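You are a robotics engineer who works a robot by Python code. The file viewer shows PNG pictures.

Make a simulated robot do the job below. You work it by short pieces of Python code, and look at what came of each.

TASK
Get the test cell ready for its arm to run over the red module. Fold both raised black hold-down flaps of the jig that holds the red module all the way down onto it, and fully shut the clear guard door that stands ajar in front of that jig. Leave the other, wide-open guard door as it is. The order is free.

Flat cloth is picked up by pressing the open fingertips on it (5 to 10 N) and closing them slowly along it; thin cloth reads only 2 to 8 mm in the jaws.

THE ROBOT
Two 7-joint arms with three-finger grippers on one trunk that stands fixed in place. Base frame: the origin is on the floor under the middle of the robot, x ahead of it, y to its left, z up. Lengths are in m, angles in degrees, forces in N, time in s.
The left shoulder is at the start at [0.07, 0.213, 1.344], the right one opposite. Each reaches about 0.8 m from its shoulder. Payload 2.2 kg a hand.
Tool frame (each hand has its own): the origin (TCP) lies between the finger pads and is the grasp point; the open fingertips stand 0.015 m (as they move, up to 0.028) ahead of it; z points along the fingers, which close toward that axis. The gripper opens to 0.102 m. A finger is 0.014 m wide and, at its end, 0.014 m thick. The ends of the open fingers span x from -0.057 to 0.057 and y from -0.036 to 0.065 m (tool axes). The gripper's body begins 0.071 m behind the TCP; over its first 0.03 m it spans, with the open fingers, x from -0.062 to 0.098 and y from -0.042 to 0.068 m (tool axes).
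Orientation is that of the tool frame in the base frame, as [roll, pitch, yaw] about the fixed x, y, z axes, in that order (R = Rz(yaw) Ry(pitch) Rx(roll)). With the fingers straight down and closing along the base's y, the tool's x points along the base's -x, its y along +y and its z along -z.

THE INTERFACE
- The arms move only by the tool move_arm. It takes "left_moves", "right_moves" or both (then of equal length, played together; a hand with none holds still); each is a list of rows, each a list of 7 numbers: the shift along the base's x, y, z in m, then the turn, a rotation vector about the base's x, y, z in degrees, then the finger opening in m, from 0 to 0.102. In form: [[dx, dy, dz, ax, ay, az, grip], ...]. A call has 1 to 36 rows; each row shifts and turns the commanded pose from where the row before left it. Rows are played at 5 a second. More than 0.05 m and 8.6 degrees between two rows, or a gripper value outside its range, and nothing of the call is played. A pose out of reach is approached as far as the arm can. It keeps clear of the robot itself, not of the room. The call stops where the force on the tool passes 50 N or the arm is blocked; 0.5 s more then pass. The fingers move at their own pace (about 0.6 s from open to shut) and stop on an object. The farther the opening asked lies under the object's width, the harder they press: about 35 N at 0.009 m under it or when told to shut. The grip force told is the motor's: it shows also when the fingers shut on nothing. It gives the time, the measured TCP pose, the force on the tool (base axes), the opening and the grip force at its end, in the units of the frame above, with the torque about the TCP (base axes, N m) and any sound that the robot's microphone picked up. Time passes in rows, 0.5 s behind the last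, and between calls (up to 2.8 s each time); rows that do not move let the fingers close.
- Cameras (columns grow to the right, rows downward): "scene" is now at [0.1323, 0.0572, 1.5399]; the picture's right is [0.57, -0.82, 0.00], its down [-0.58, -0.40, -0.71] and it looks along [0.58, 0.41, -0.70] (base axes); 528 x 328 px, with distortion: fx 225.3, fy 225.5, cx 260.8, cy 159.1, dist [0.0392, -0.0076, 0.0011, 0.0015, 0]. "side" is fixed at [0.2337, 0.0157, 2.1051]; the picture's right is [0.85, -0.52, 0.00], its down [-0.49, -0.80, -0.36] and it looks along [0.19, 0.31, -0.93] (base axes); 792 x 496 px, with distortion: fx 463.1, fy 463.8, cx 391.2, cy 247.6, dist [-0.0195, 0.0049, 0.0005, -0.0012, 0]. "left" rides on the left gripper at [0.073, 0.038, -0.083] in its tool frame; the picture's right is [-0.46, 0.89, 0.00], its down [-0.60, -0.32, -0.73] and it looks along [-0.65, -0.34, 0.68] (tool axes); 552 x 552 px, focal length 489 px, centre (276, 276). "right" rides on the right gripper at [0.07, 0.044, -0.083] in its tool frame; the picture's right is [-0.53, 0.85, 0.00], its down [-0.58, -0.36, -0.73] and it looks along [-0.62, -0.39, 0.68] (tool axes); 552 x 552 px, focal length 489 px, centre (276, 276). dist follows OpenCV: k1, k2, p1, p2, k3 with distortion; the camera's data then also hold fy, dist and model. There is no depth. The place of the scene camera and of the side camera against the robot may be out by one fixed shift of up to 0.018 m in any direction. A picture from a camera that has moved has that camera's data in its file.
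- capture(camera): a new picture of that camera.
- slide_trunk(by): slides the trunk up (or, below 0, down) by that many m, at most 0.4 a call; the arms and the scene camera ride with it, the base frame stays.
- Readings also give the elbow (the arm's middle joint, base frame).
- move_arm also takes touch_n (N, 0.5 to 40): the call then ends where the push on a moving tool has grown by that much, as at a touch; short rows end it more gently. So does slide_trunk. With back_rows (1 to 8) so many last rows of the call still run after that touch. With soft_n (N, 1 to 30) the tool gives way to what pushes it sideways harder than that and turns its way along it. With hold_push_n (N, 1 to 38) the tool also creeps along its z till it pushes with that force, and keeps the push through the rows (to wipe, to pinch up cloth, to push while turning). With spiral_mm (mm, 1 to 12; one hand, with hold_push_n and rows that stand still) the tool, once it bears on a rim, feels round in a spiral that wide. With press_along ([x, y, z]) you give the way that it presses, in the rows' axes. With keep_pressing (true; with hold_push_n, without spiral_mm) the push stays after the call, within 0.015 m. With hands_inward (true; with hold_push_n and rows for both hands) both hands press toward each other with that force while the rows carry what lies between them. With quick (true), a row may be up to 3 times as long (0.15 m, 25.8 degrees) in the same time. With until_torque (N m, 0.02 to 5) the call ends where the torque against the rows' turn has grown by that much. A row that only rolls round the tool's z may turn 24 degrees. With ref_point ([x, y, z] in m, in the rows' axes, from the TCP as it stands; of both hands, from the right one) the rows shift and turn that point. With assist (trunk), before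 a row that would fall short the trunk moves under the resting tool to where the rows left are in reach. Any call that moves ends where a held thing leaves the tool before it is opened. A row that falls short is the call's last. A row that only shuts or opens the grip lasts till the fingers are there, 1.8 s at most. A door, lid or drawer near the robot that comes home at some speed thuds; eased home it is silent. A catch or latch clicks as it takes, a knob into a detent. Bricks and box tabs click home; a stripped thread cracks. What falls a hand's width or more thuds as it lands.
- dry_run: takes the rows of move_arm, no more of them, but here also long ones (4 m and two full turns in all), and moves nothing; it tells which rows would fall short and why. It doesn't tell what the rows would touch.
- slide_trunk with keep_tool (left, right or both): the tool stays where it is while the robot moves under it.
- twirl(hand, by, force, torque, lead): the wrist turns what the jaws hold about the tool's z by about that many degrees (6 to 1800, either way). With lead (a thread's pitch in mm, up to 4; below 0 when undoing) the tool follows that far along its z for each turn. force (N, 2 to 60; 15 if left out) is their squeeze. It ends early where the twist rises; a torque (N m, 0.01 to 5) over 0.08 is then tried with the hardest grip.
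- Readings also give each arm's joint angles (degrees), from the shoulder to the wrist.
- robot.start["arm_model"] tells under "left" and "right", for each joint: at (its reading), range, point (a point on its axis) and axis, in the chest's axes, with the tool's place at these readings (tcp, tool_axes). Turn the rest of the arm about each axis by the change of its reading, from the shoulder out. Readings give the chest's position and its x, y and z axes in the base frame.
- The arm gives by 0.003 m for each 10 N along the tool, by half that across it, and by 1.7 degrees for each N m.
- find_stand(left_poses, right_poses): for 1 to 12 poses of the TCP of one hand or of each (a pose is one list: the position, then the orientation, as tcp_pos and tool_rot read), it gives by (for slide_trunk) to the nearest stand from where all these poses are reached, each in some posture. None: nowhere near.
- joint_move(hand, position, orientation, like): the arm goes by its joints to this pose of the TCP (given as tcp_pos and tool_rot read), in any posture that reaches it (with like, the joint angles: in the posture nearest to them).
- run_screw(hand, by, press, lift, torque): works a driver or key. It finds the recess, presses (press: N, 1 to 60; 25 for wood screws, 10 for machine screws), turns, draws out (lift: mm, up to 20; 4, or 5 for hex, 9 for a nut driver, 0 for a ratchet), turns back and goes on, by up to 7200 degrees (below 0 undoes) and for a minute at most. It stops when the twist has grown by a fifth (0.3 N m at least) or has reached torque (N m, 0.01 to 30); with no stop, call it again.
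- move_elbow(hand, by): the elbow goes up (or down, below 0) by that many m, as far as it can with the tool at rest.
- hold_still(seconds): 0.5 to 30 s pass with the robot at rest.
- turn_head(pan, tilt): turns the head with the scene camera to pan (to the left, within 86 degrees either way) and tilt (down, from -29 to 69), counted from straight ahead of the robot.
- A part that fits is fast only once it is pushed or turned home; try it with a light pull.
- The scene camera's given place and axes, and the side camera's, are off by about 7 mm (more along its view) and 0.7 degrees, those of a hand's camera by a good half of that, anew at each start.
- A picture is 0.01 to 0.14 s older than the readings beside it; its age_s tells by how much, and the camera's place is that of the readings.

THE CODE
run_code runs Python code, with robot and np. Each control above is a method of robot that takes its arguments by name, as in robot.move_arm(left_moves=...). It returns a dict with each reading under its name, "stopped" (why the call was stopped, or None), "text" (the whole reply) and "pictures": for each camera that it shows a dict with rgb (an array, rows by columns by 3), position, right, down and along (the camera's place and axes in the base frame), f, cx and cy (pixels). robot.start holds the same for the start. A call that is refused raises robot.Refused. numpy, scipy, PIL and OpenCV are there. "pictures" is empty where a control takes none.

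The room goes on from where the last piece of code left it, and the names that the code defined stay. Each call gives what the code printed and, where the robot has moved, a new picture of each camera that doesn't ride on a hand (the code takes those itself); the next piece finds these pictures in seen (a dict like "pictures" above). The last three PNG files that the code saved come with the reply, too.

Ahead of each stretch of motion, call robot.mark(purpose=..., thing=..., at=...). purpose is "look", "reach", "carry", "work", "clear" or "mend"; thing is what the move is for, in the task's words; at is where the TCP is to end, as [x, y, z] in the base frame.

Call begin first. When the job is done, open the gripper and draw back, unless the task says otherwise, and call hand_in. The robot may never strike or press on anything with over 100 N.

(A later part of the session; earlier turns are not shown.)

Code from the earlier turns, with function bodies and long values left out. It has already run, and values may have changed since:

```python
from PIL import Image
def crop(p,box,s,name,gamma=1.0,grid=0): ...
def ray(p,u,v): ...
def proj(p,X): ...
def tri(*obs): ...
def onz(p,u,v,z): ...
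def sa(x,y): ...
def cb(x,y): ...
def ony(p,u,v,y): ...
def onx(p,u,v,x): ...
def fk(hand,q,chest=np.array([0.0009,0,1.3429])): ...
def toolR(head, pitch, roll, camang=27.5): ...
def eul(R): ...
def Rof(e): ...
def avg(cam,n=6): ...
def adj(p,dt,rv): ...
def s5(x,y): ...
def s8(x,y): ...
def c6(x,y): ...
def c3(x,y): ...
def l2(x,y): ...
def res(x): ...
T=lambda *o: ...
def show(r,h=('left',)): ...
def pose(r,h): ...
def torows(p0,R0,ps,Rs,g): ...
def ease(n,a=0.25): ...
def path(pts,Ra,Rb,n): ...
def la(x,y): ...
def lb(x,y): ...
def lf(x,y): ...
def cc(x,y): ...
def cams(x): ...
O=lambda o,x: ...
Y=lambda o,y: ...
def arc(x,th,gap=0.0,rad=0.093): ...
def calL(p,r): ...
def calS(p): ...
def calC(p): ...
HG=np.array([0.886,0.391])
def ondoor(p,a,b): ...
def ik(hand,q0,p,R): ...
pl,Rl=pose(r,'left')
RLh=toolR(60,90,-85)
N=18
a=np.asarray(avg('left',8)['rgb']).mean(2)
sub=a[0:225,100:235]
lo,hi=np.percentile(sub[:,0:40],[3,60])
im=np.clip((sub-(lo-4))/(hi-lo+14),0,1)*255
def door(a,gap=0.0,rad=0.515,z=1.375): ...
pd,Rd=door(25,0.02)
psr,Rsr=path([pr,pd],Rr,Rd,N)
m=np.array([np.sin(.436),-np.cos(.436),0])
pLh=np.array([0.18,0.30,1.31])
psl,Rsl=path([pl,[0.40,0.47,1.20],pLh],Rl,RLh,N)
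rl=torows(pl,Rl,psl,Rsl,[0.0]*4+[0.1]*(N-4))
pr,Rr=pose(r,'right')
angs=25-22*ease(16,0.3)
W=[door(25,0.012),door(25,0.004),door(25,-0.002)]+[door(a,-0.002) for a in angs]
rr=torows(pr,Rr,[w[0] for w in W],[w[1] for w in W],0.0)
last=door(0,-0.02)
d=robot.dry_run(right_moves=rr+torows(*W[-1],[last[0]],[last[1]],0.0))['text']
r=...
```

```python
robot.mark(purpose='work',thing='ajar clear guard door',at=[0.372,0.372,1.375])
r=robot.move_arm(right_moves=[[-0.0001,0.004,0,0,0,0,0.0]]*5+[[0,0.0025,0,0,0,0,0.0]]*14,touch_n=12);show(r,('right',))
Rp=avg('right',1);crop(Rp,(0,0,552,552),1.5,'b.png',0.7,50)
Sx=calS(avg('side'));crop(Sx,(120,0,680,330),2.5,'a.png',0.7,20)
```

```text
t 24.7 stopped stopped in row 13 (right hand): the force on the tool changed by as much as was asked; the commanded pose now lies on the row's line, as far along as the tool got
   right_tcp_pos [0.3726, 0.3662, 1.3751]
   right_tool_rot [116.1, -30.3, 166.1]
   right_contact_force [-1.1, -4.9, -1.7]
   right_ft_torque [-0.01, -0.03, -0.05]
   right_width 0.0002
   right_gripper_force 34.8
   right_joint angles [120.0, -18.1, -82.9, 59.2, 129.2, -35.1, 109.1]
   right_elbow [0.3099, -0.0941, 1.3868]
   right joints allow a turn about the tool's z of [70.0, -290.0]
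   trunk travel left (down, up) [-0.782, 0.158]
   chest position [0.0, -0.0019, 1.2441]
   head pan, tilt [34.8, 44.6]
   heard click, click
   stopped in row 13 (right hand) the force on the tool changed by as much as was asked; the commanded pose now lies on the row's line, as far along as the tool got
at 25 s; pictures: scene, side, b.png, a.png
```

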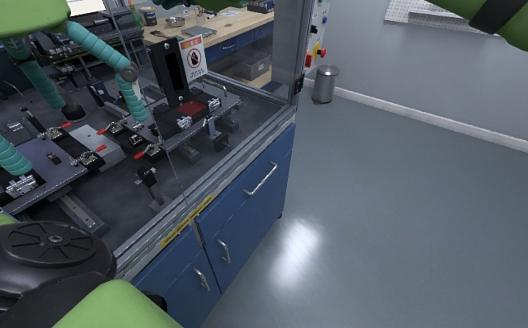

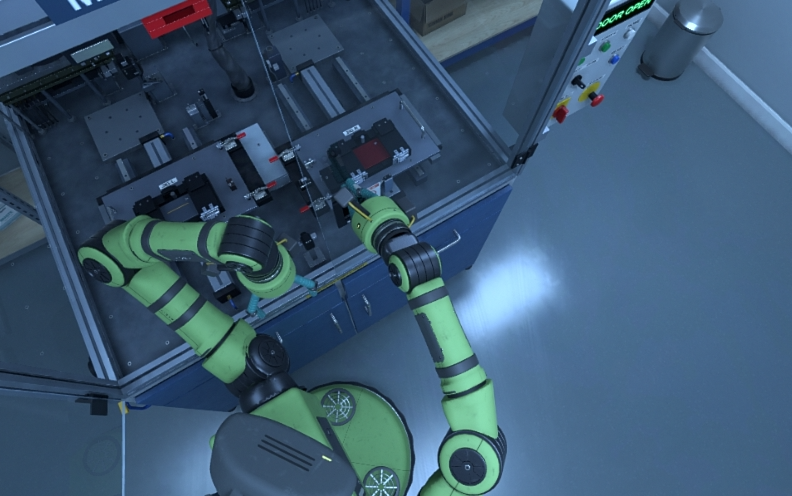

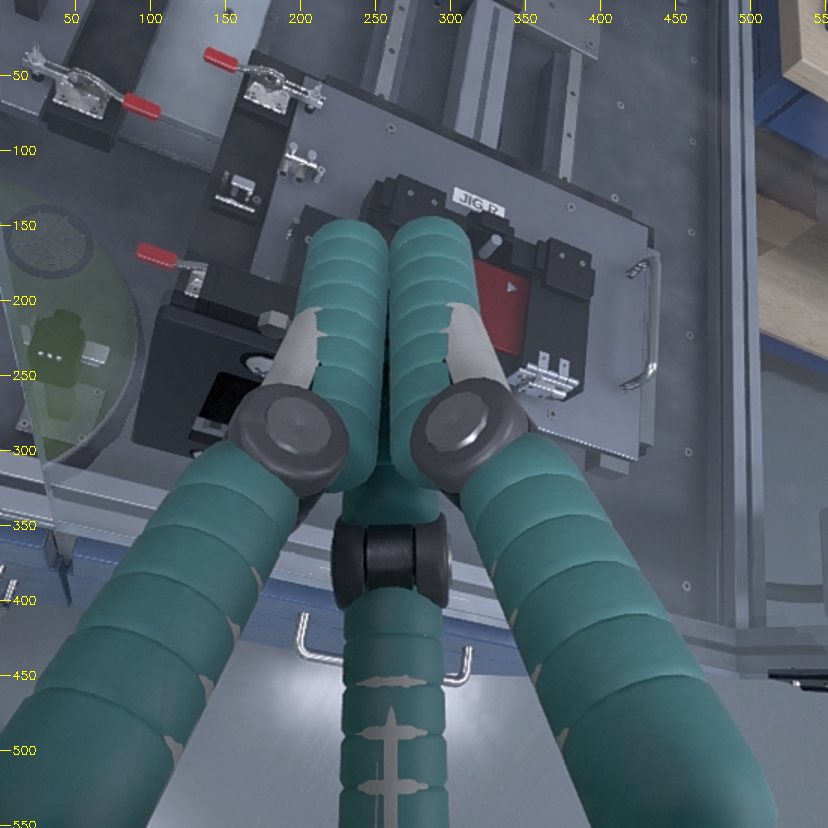

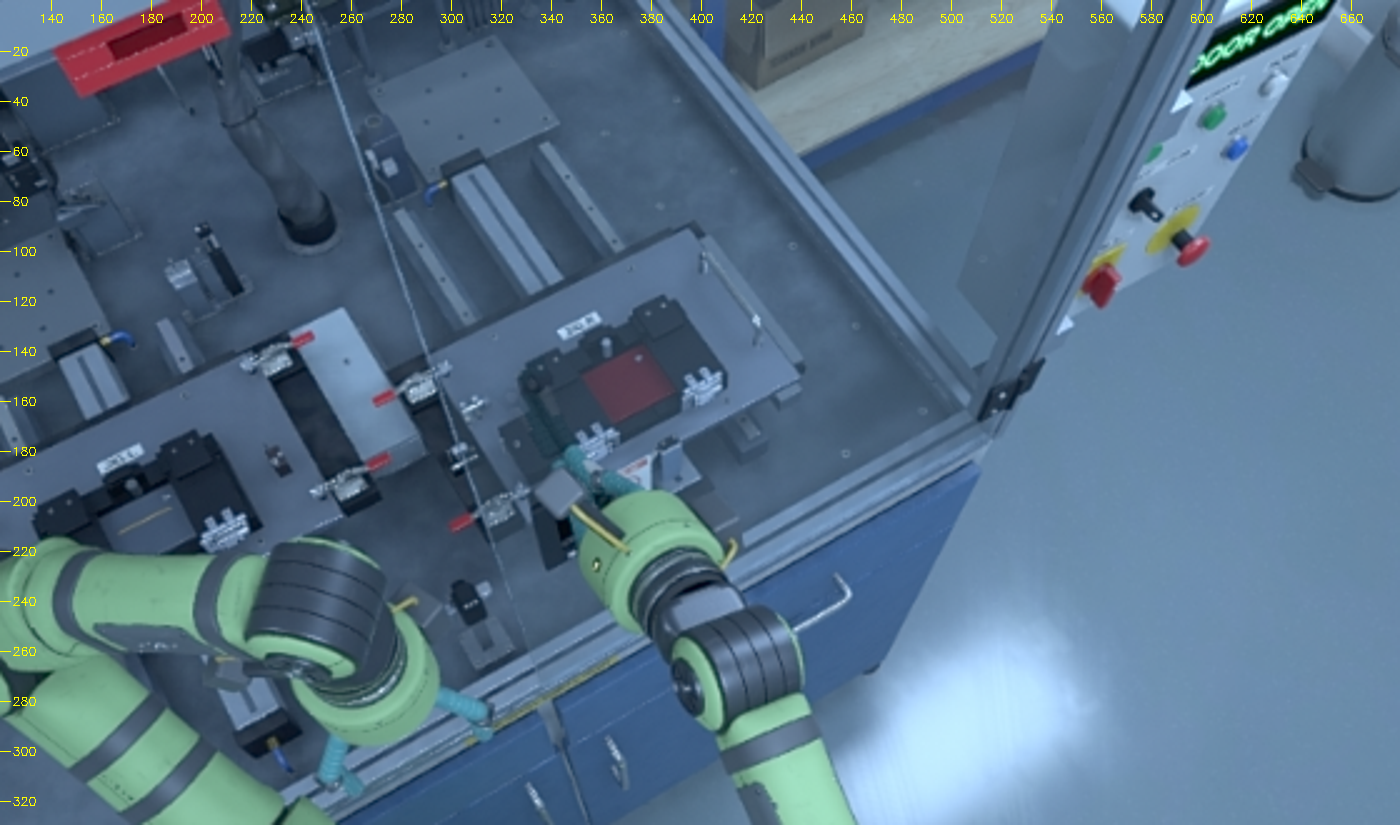

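```python
Sb=Sx
pr,Rr=pose(r,'right');pe=np.array([0.385,0.19,1.37])
ps,Rs=path([pr,pe],Rr,Rr,8)
robot.mark(purpose='clear',thing='clear guard door',at=pe.tolist())
r=robot.move_arm(right_moves=torows(pr,Rr,ps,Rs,[0,0,0]+[0.1]*5));show(r,('left','right'))
Sx=calS(avg('side'));Cx=calC(avg('scene'));Lx=calL(avg('left',3),r);Rp=avg('right',3)
def edge(p,rows):
    a=np.asarray(p['rgb']).mean(2);out=[]
    for y in rows:
        c=int(round(243+(y)*0.35));seg=a[y,c-5:c+6];out.append(c-5+int(np.argmax(seg)))
    return out
ys=[25,35,45,55,90,100,110,120]
print(edge(Sb,ys),edge(Sx,ys))
crop(Sx,(220,0,560,320),3.5,'a.png',0.7,20)
crop(Lx,(0,0,552,552),2,'b.png',0.7,50)
crop(Rp,(0,0,552,552),2,'c.png',0.7,50)
```

```text
t 26.8 stopped None
   left_tcp_pos [0.18, 0.3, 1.3112]
   left_tool_rot [-179.8, 0.0, 172.7]
   left_contact_force [-0.1, -0.1, -0.8]
   left_ft_torque [0.05, -0.01, 0.0]
   left_width 0.0979
   left_gripper_force 0.2
   left_joint angles [37.7, 124.6, 16.8, 126.5, -28.4, 110.7, -145.7]
   left_elbow [-0.0166, 0.4563, 1.4029]
   right_tcp_pos [0.3855, 0.1933, 1.3692]
   right_tool_rot [115.6, -30.4, 166.2]
   right_contact_force [0.2, -0.4, -0.2]
   right_ft_torque [-0.01, 0.02, 0.02]
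   right_width 0.0982
   right_gripper_force 0.0
   right_joint angles [117.7, 16.4, -83.5, 96.1, 128.7, -33.0, 112.2]
   right_elbow [0.3276, -0.2732, 1.3846]
   right joints allow a turn about the tool's z of [80.0, -290.0]
   trunk travel left (down, up) [-0.782, 0.158]
   chest position [-0.0001, -0.0003, 1.244]
   head pan, tilt [34.8, 44.6]
[250, 254, 257, 261, 273, 276, 280, 283] [250, 254, 257, 261, 273, 276, 280, 283]
at 27 s; pictures: scene, side, a.png, b.png, c.png
```

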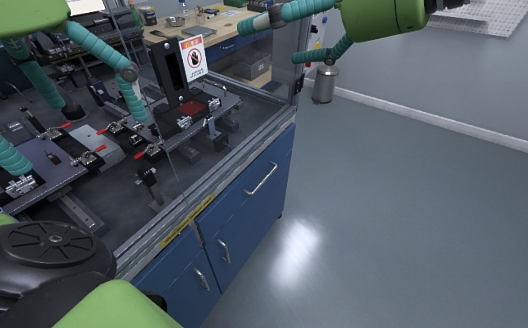

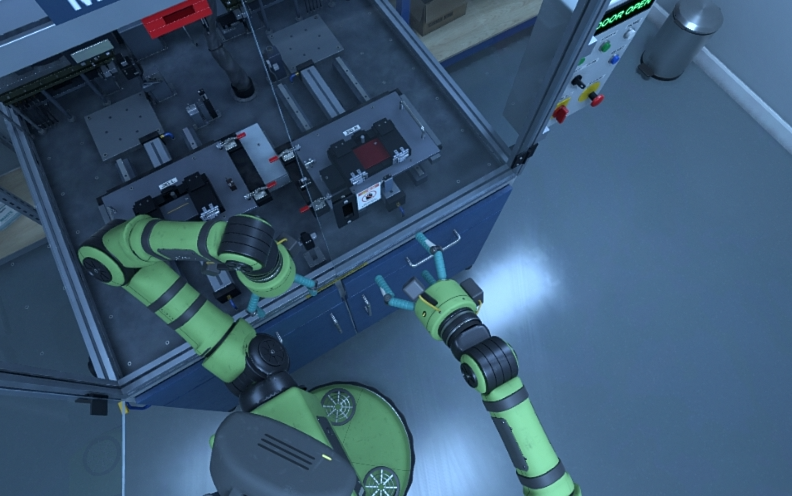

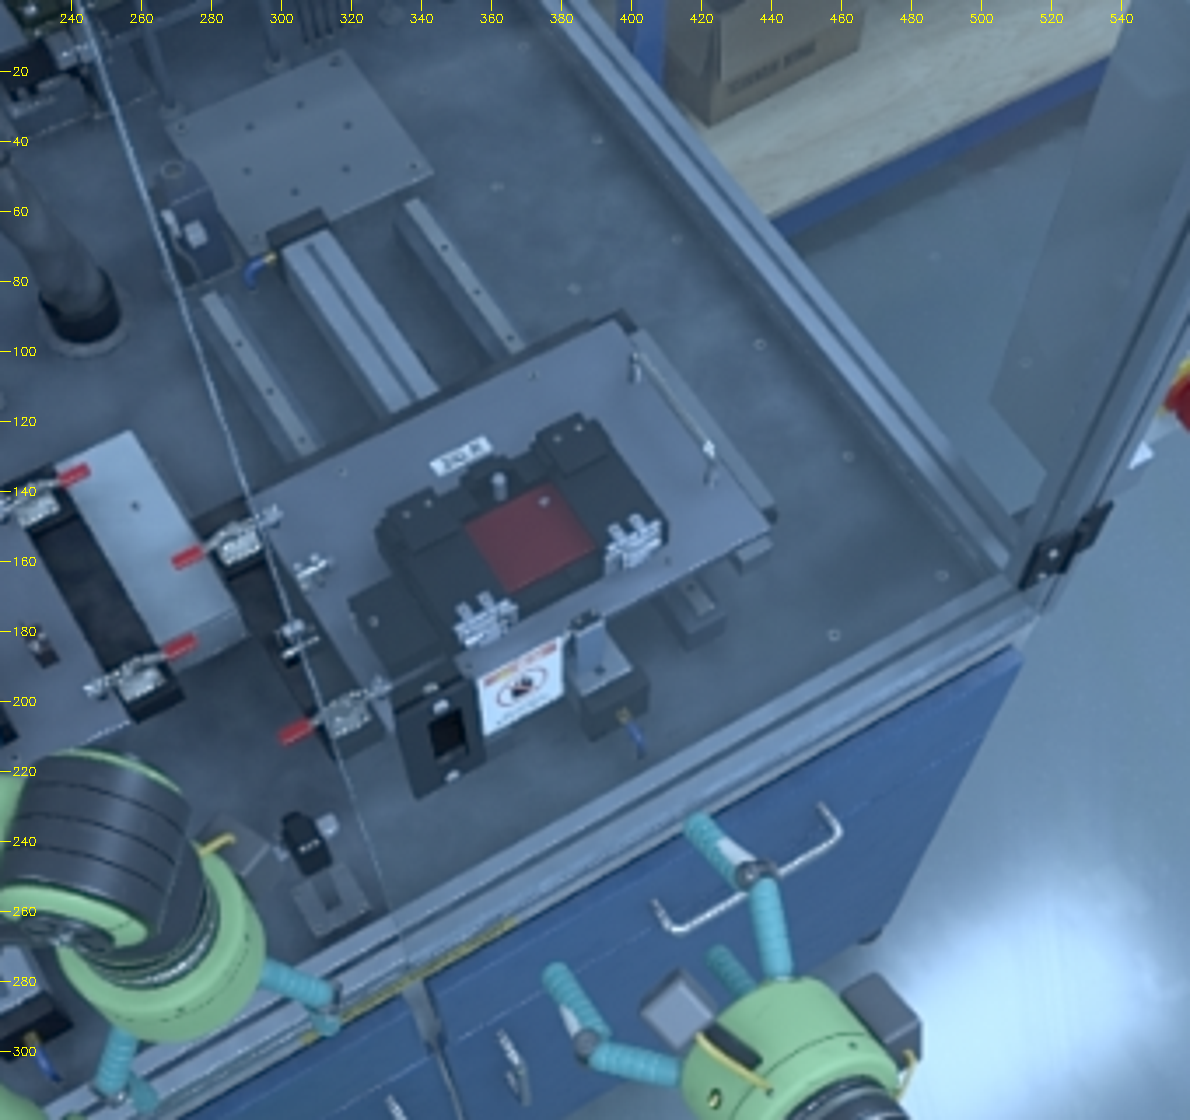

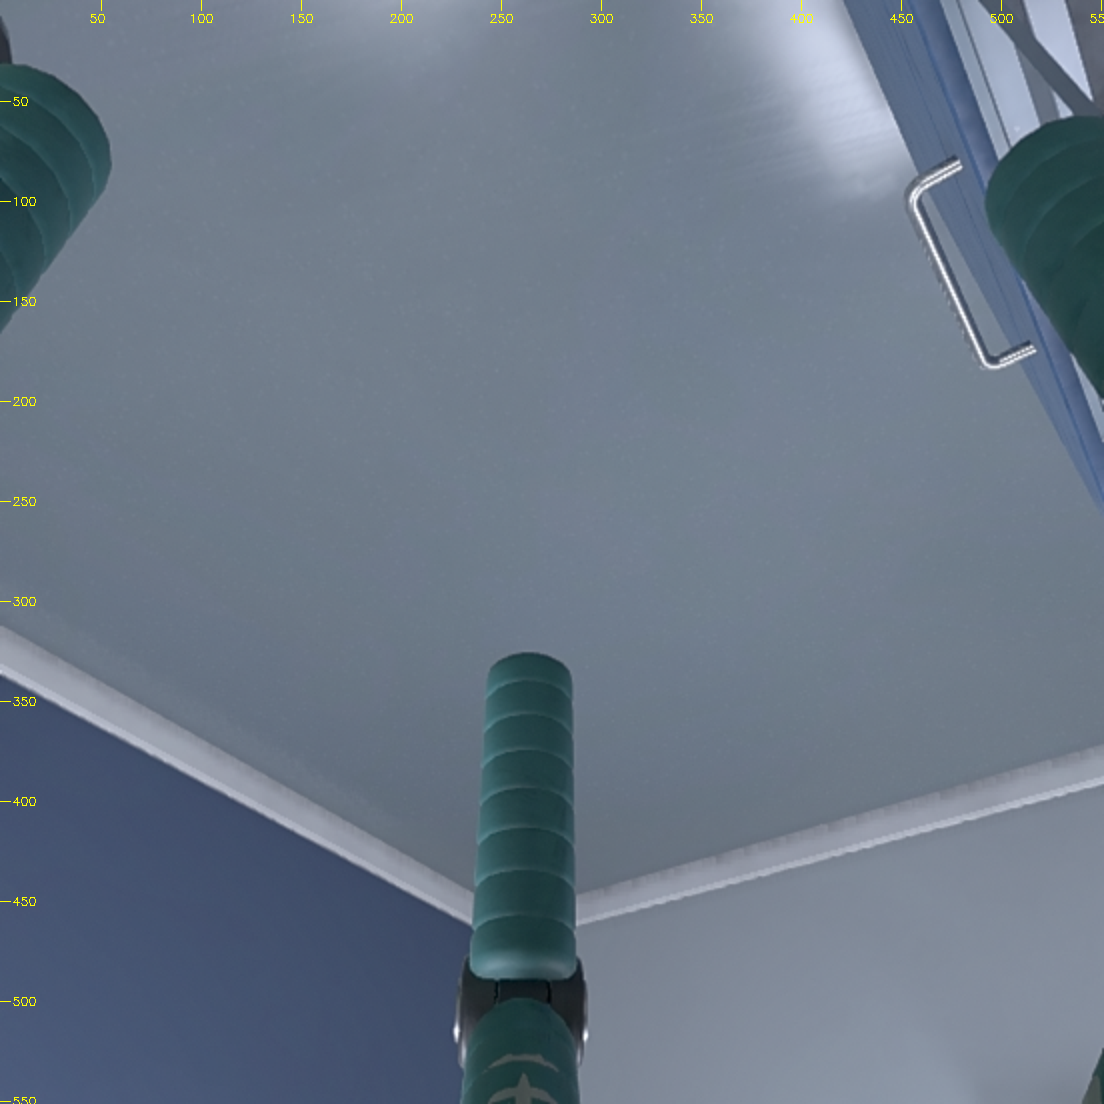

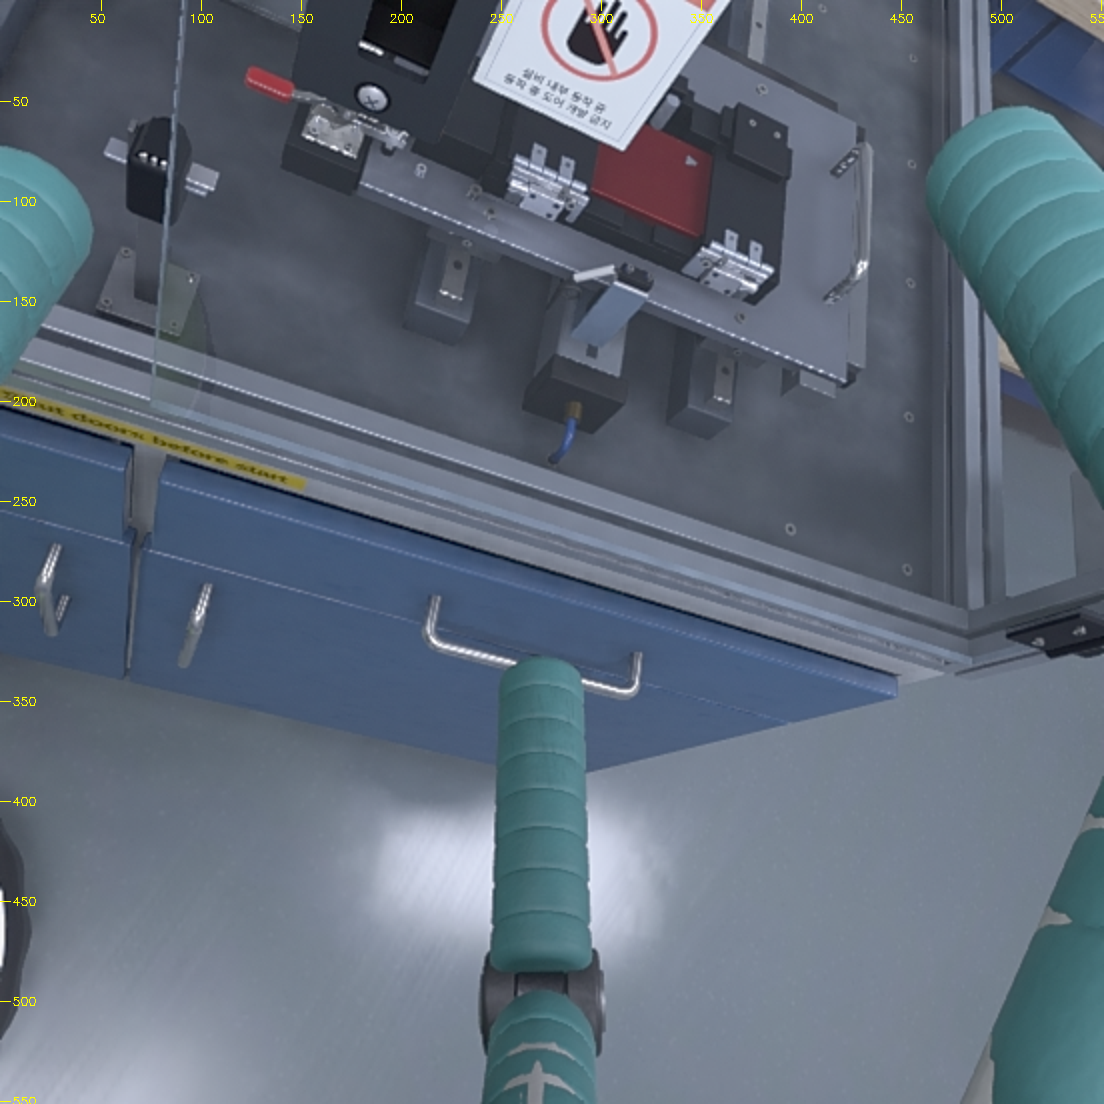

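Request:
hand_in()

```text
Handed in.
```

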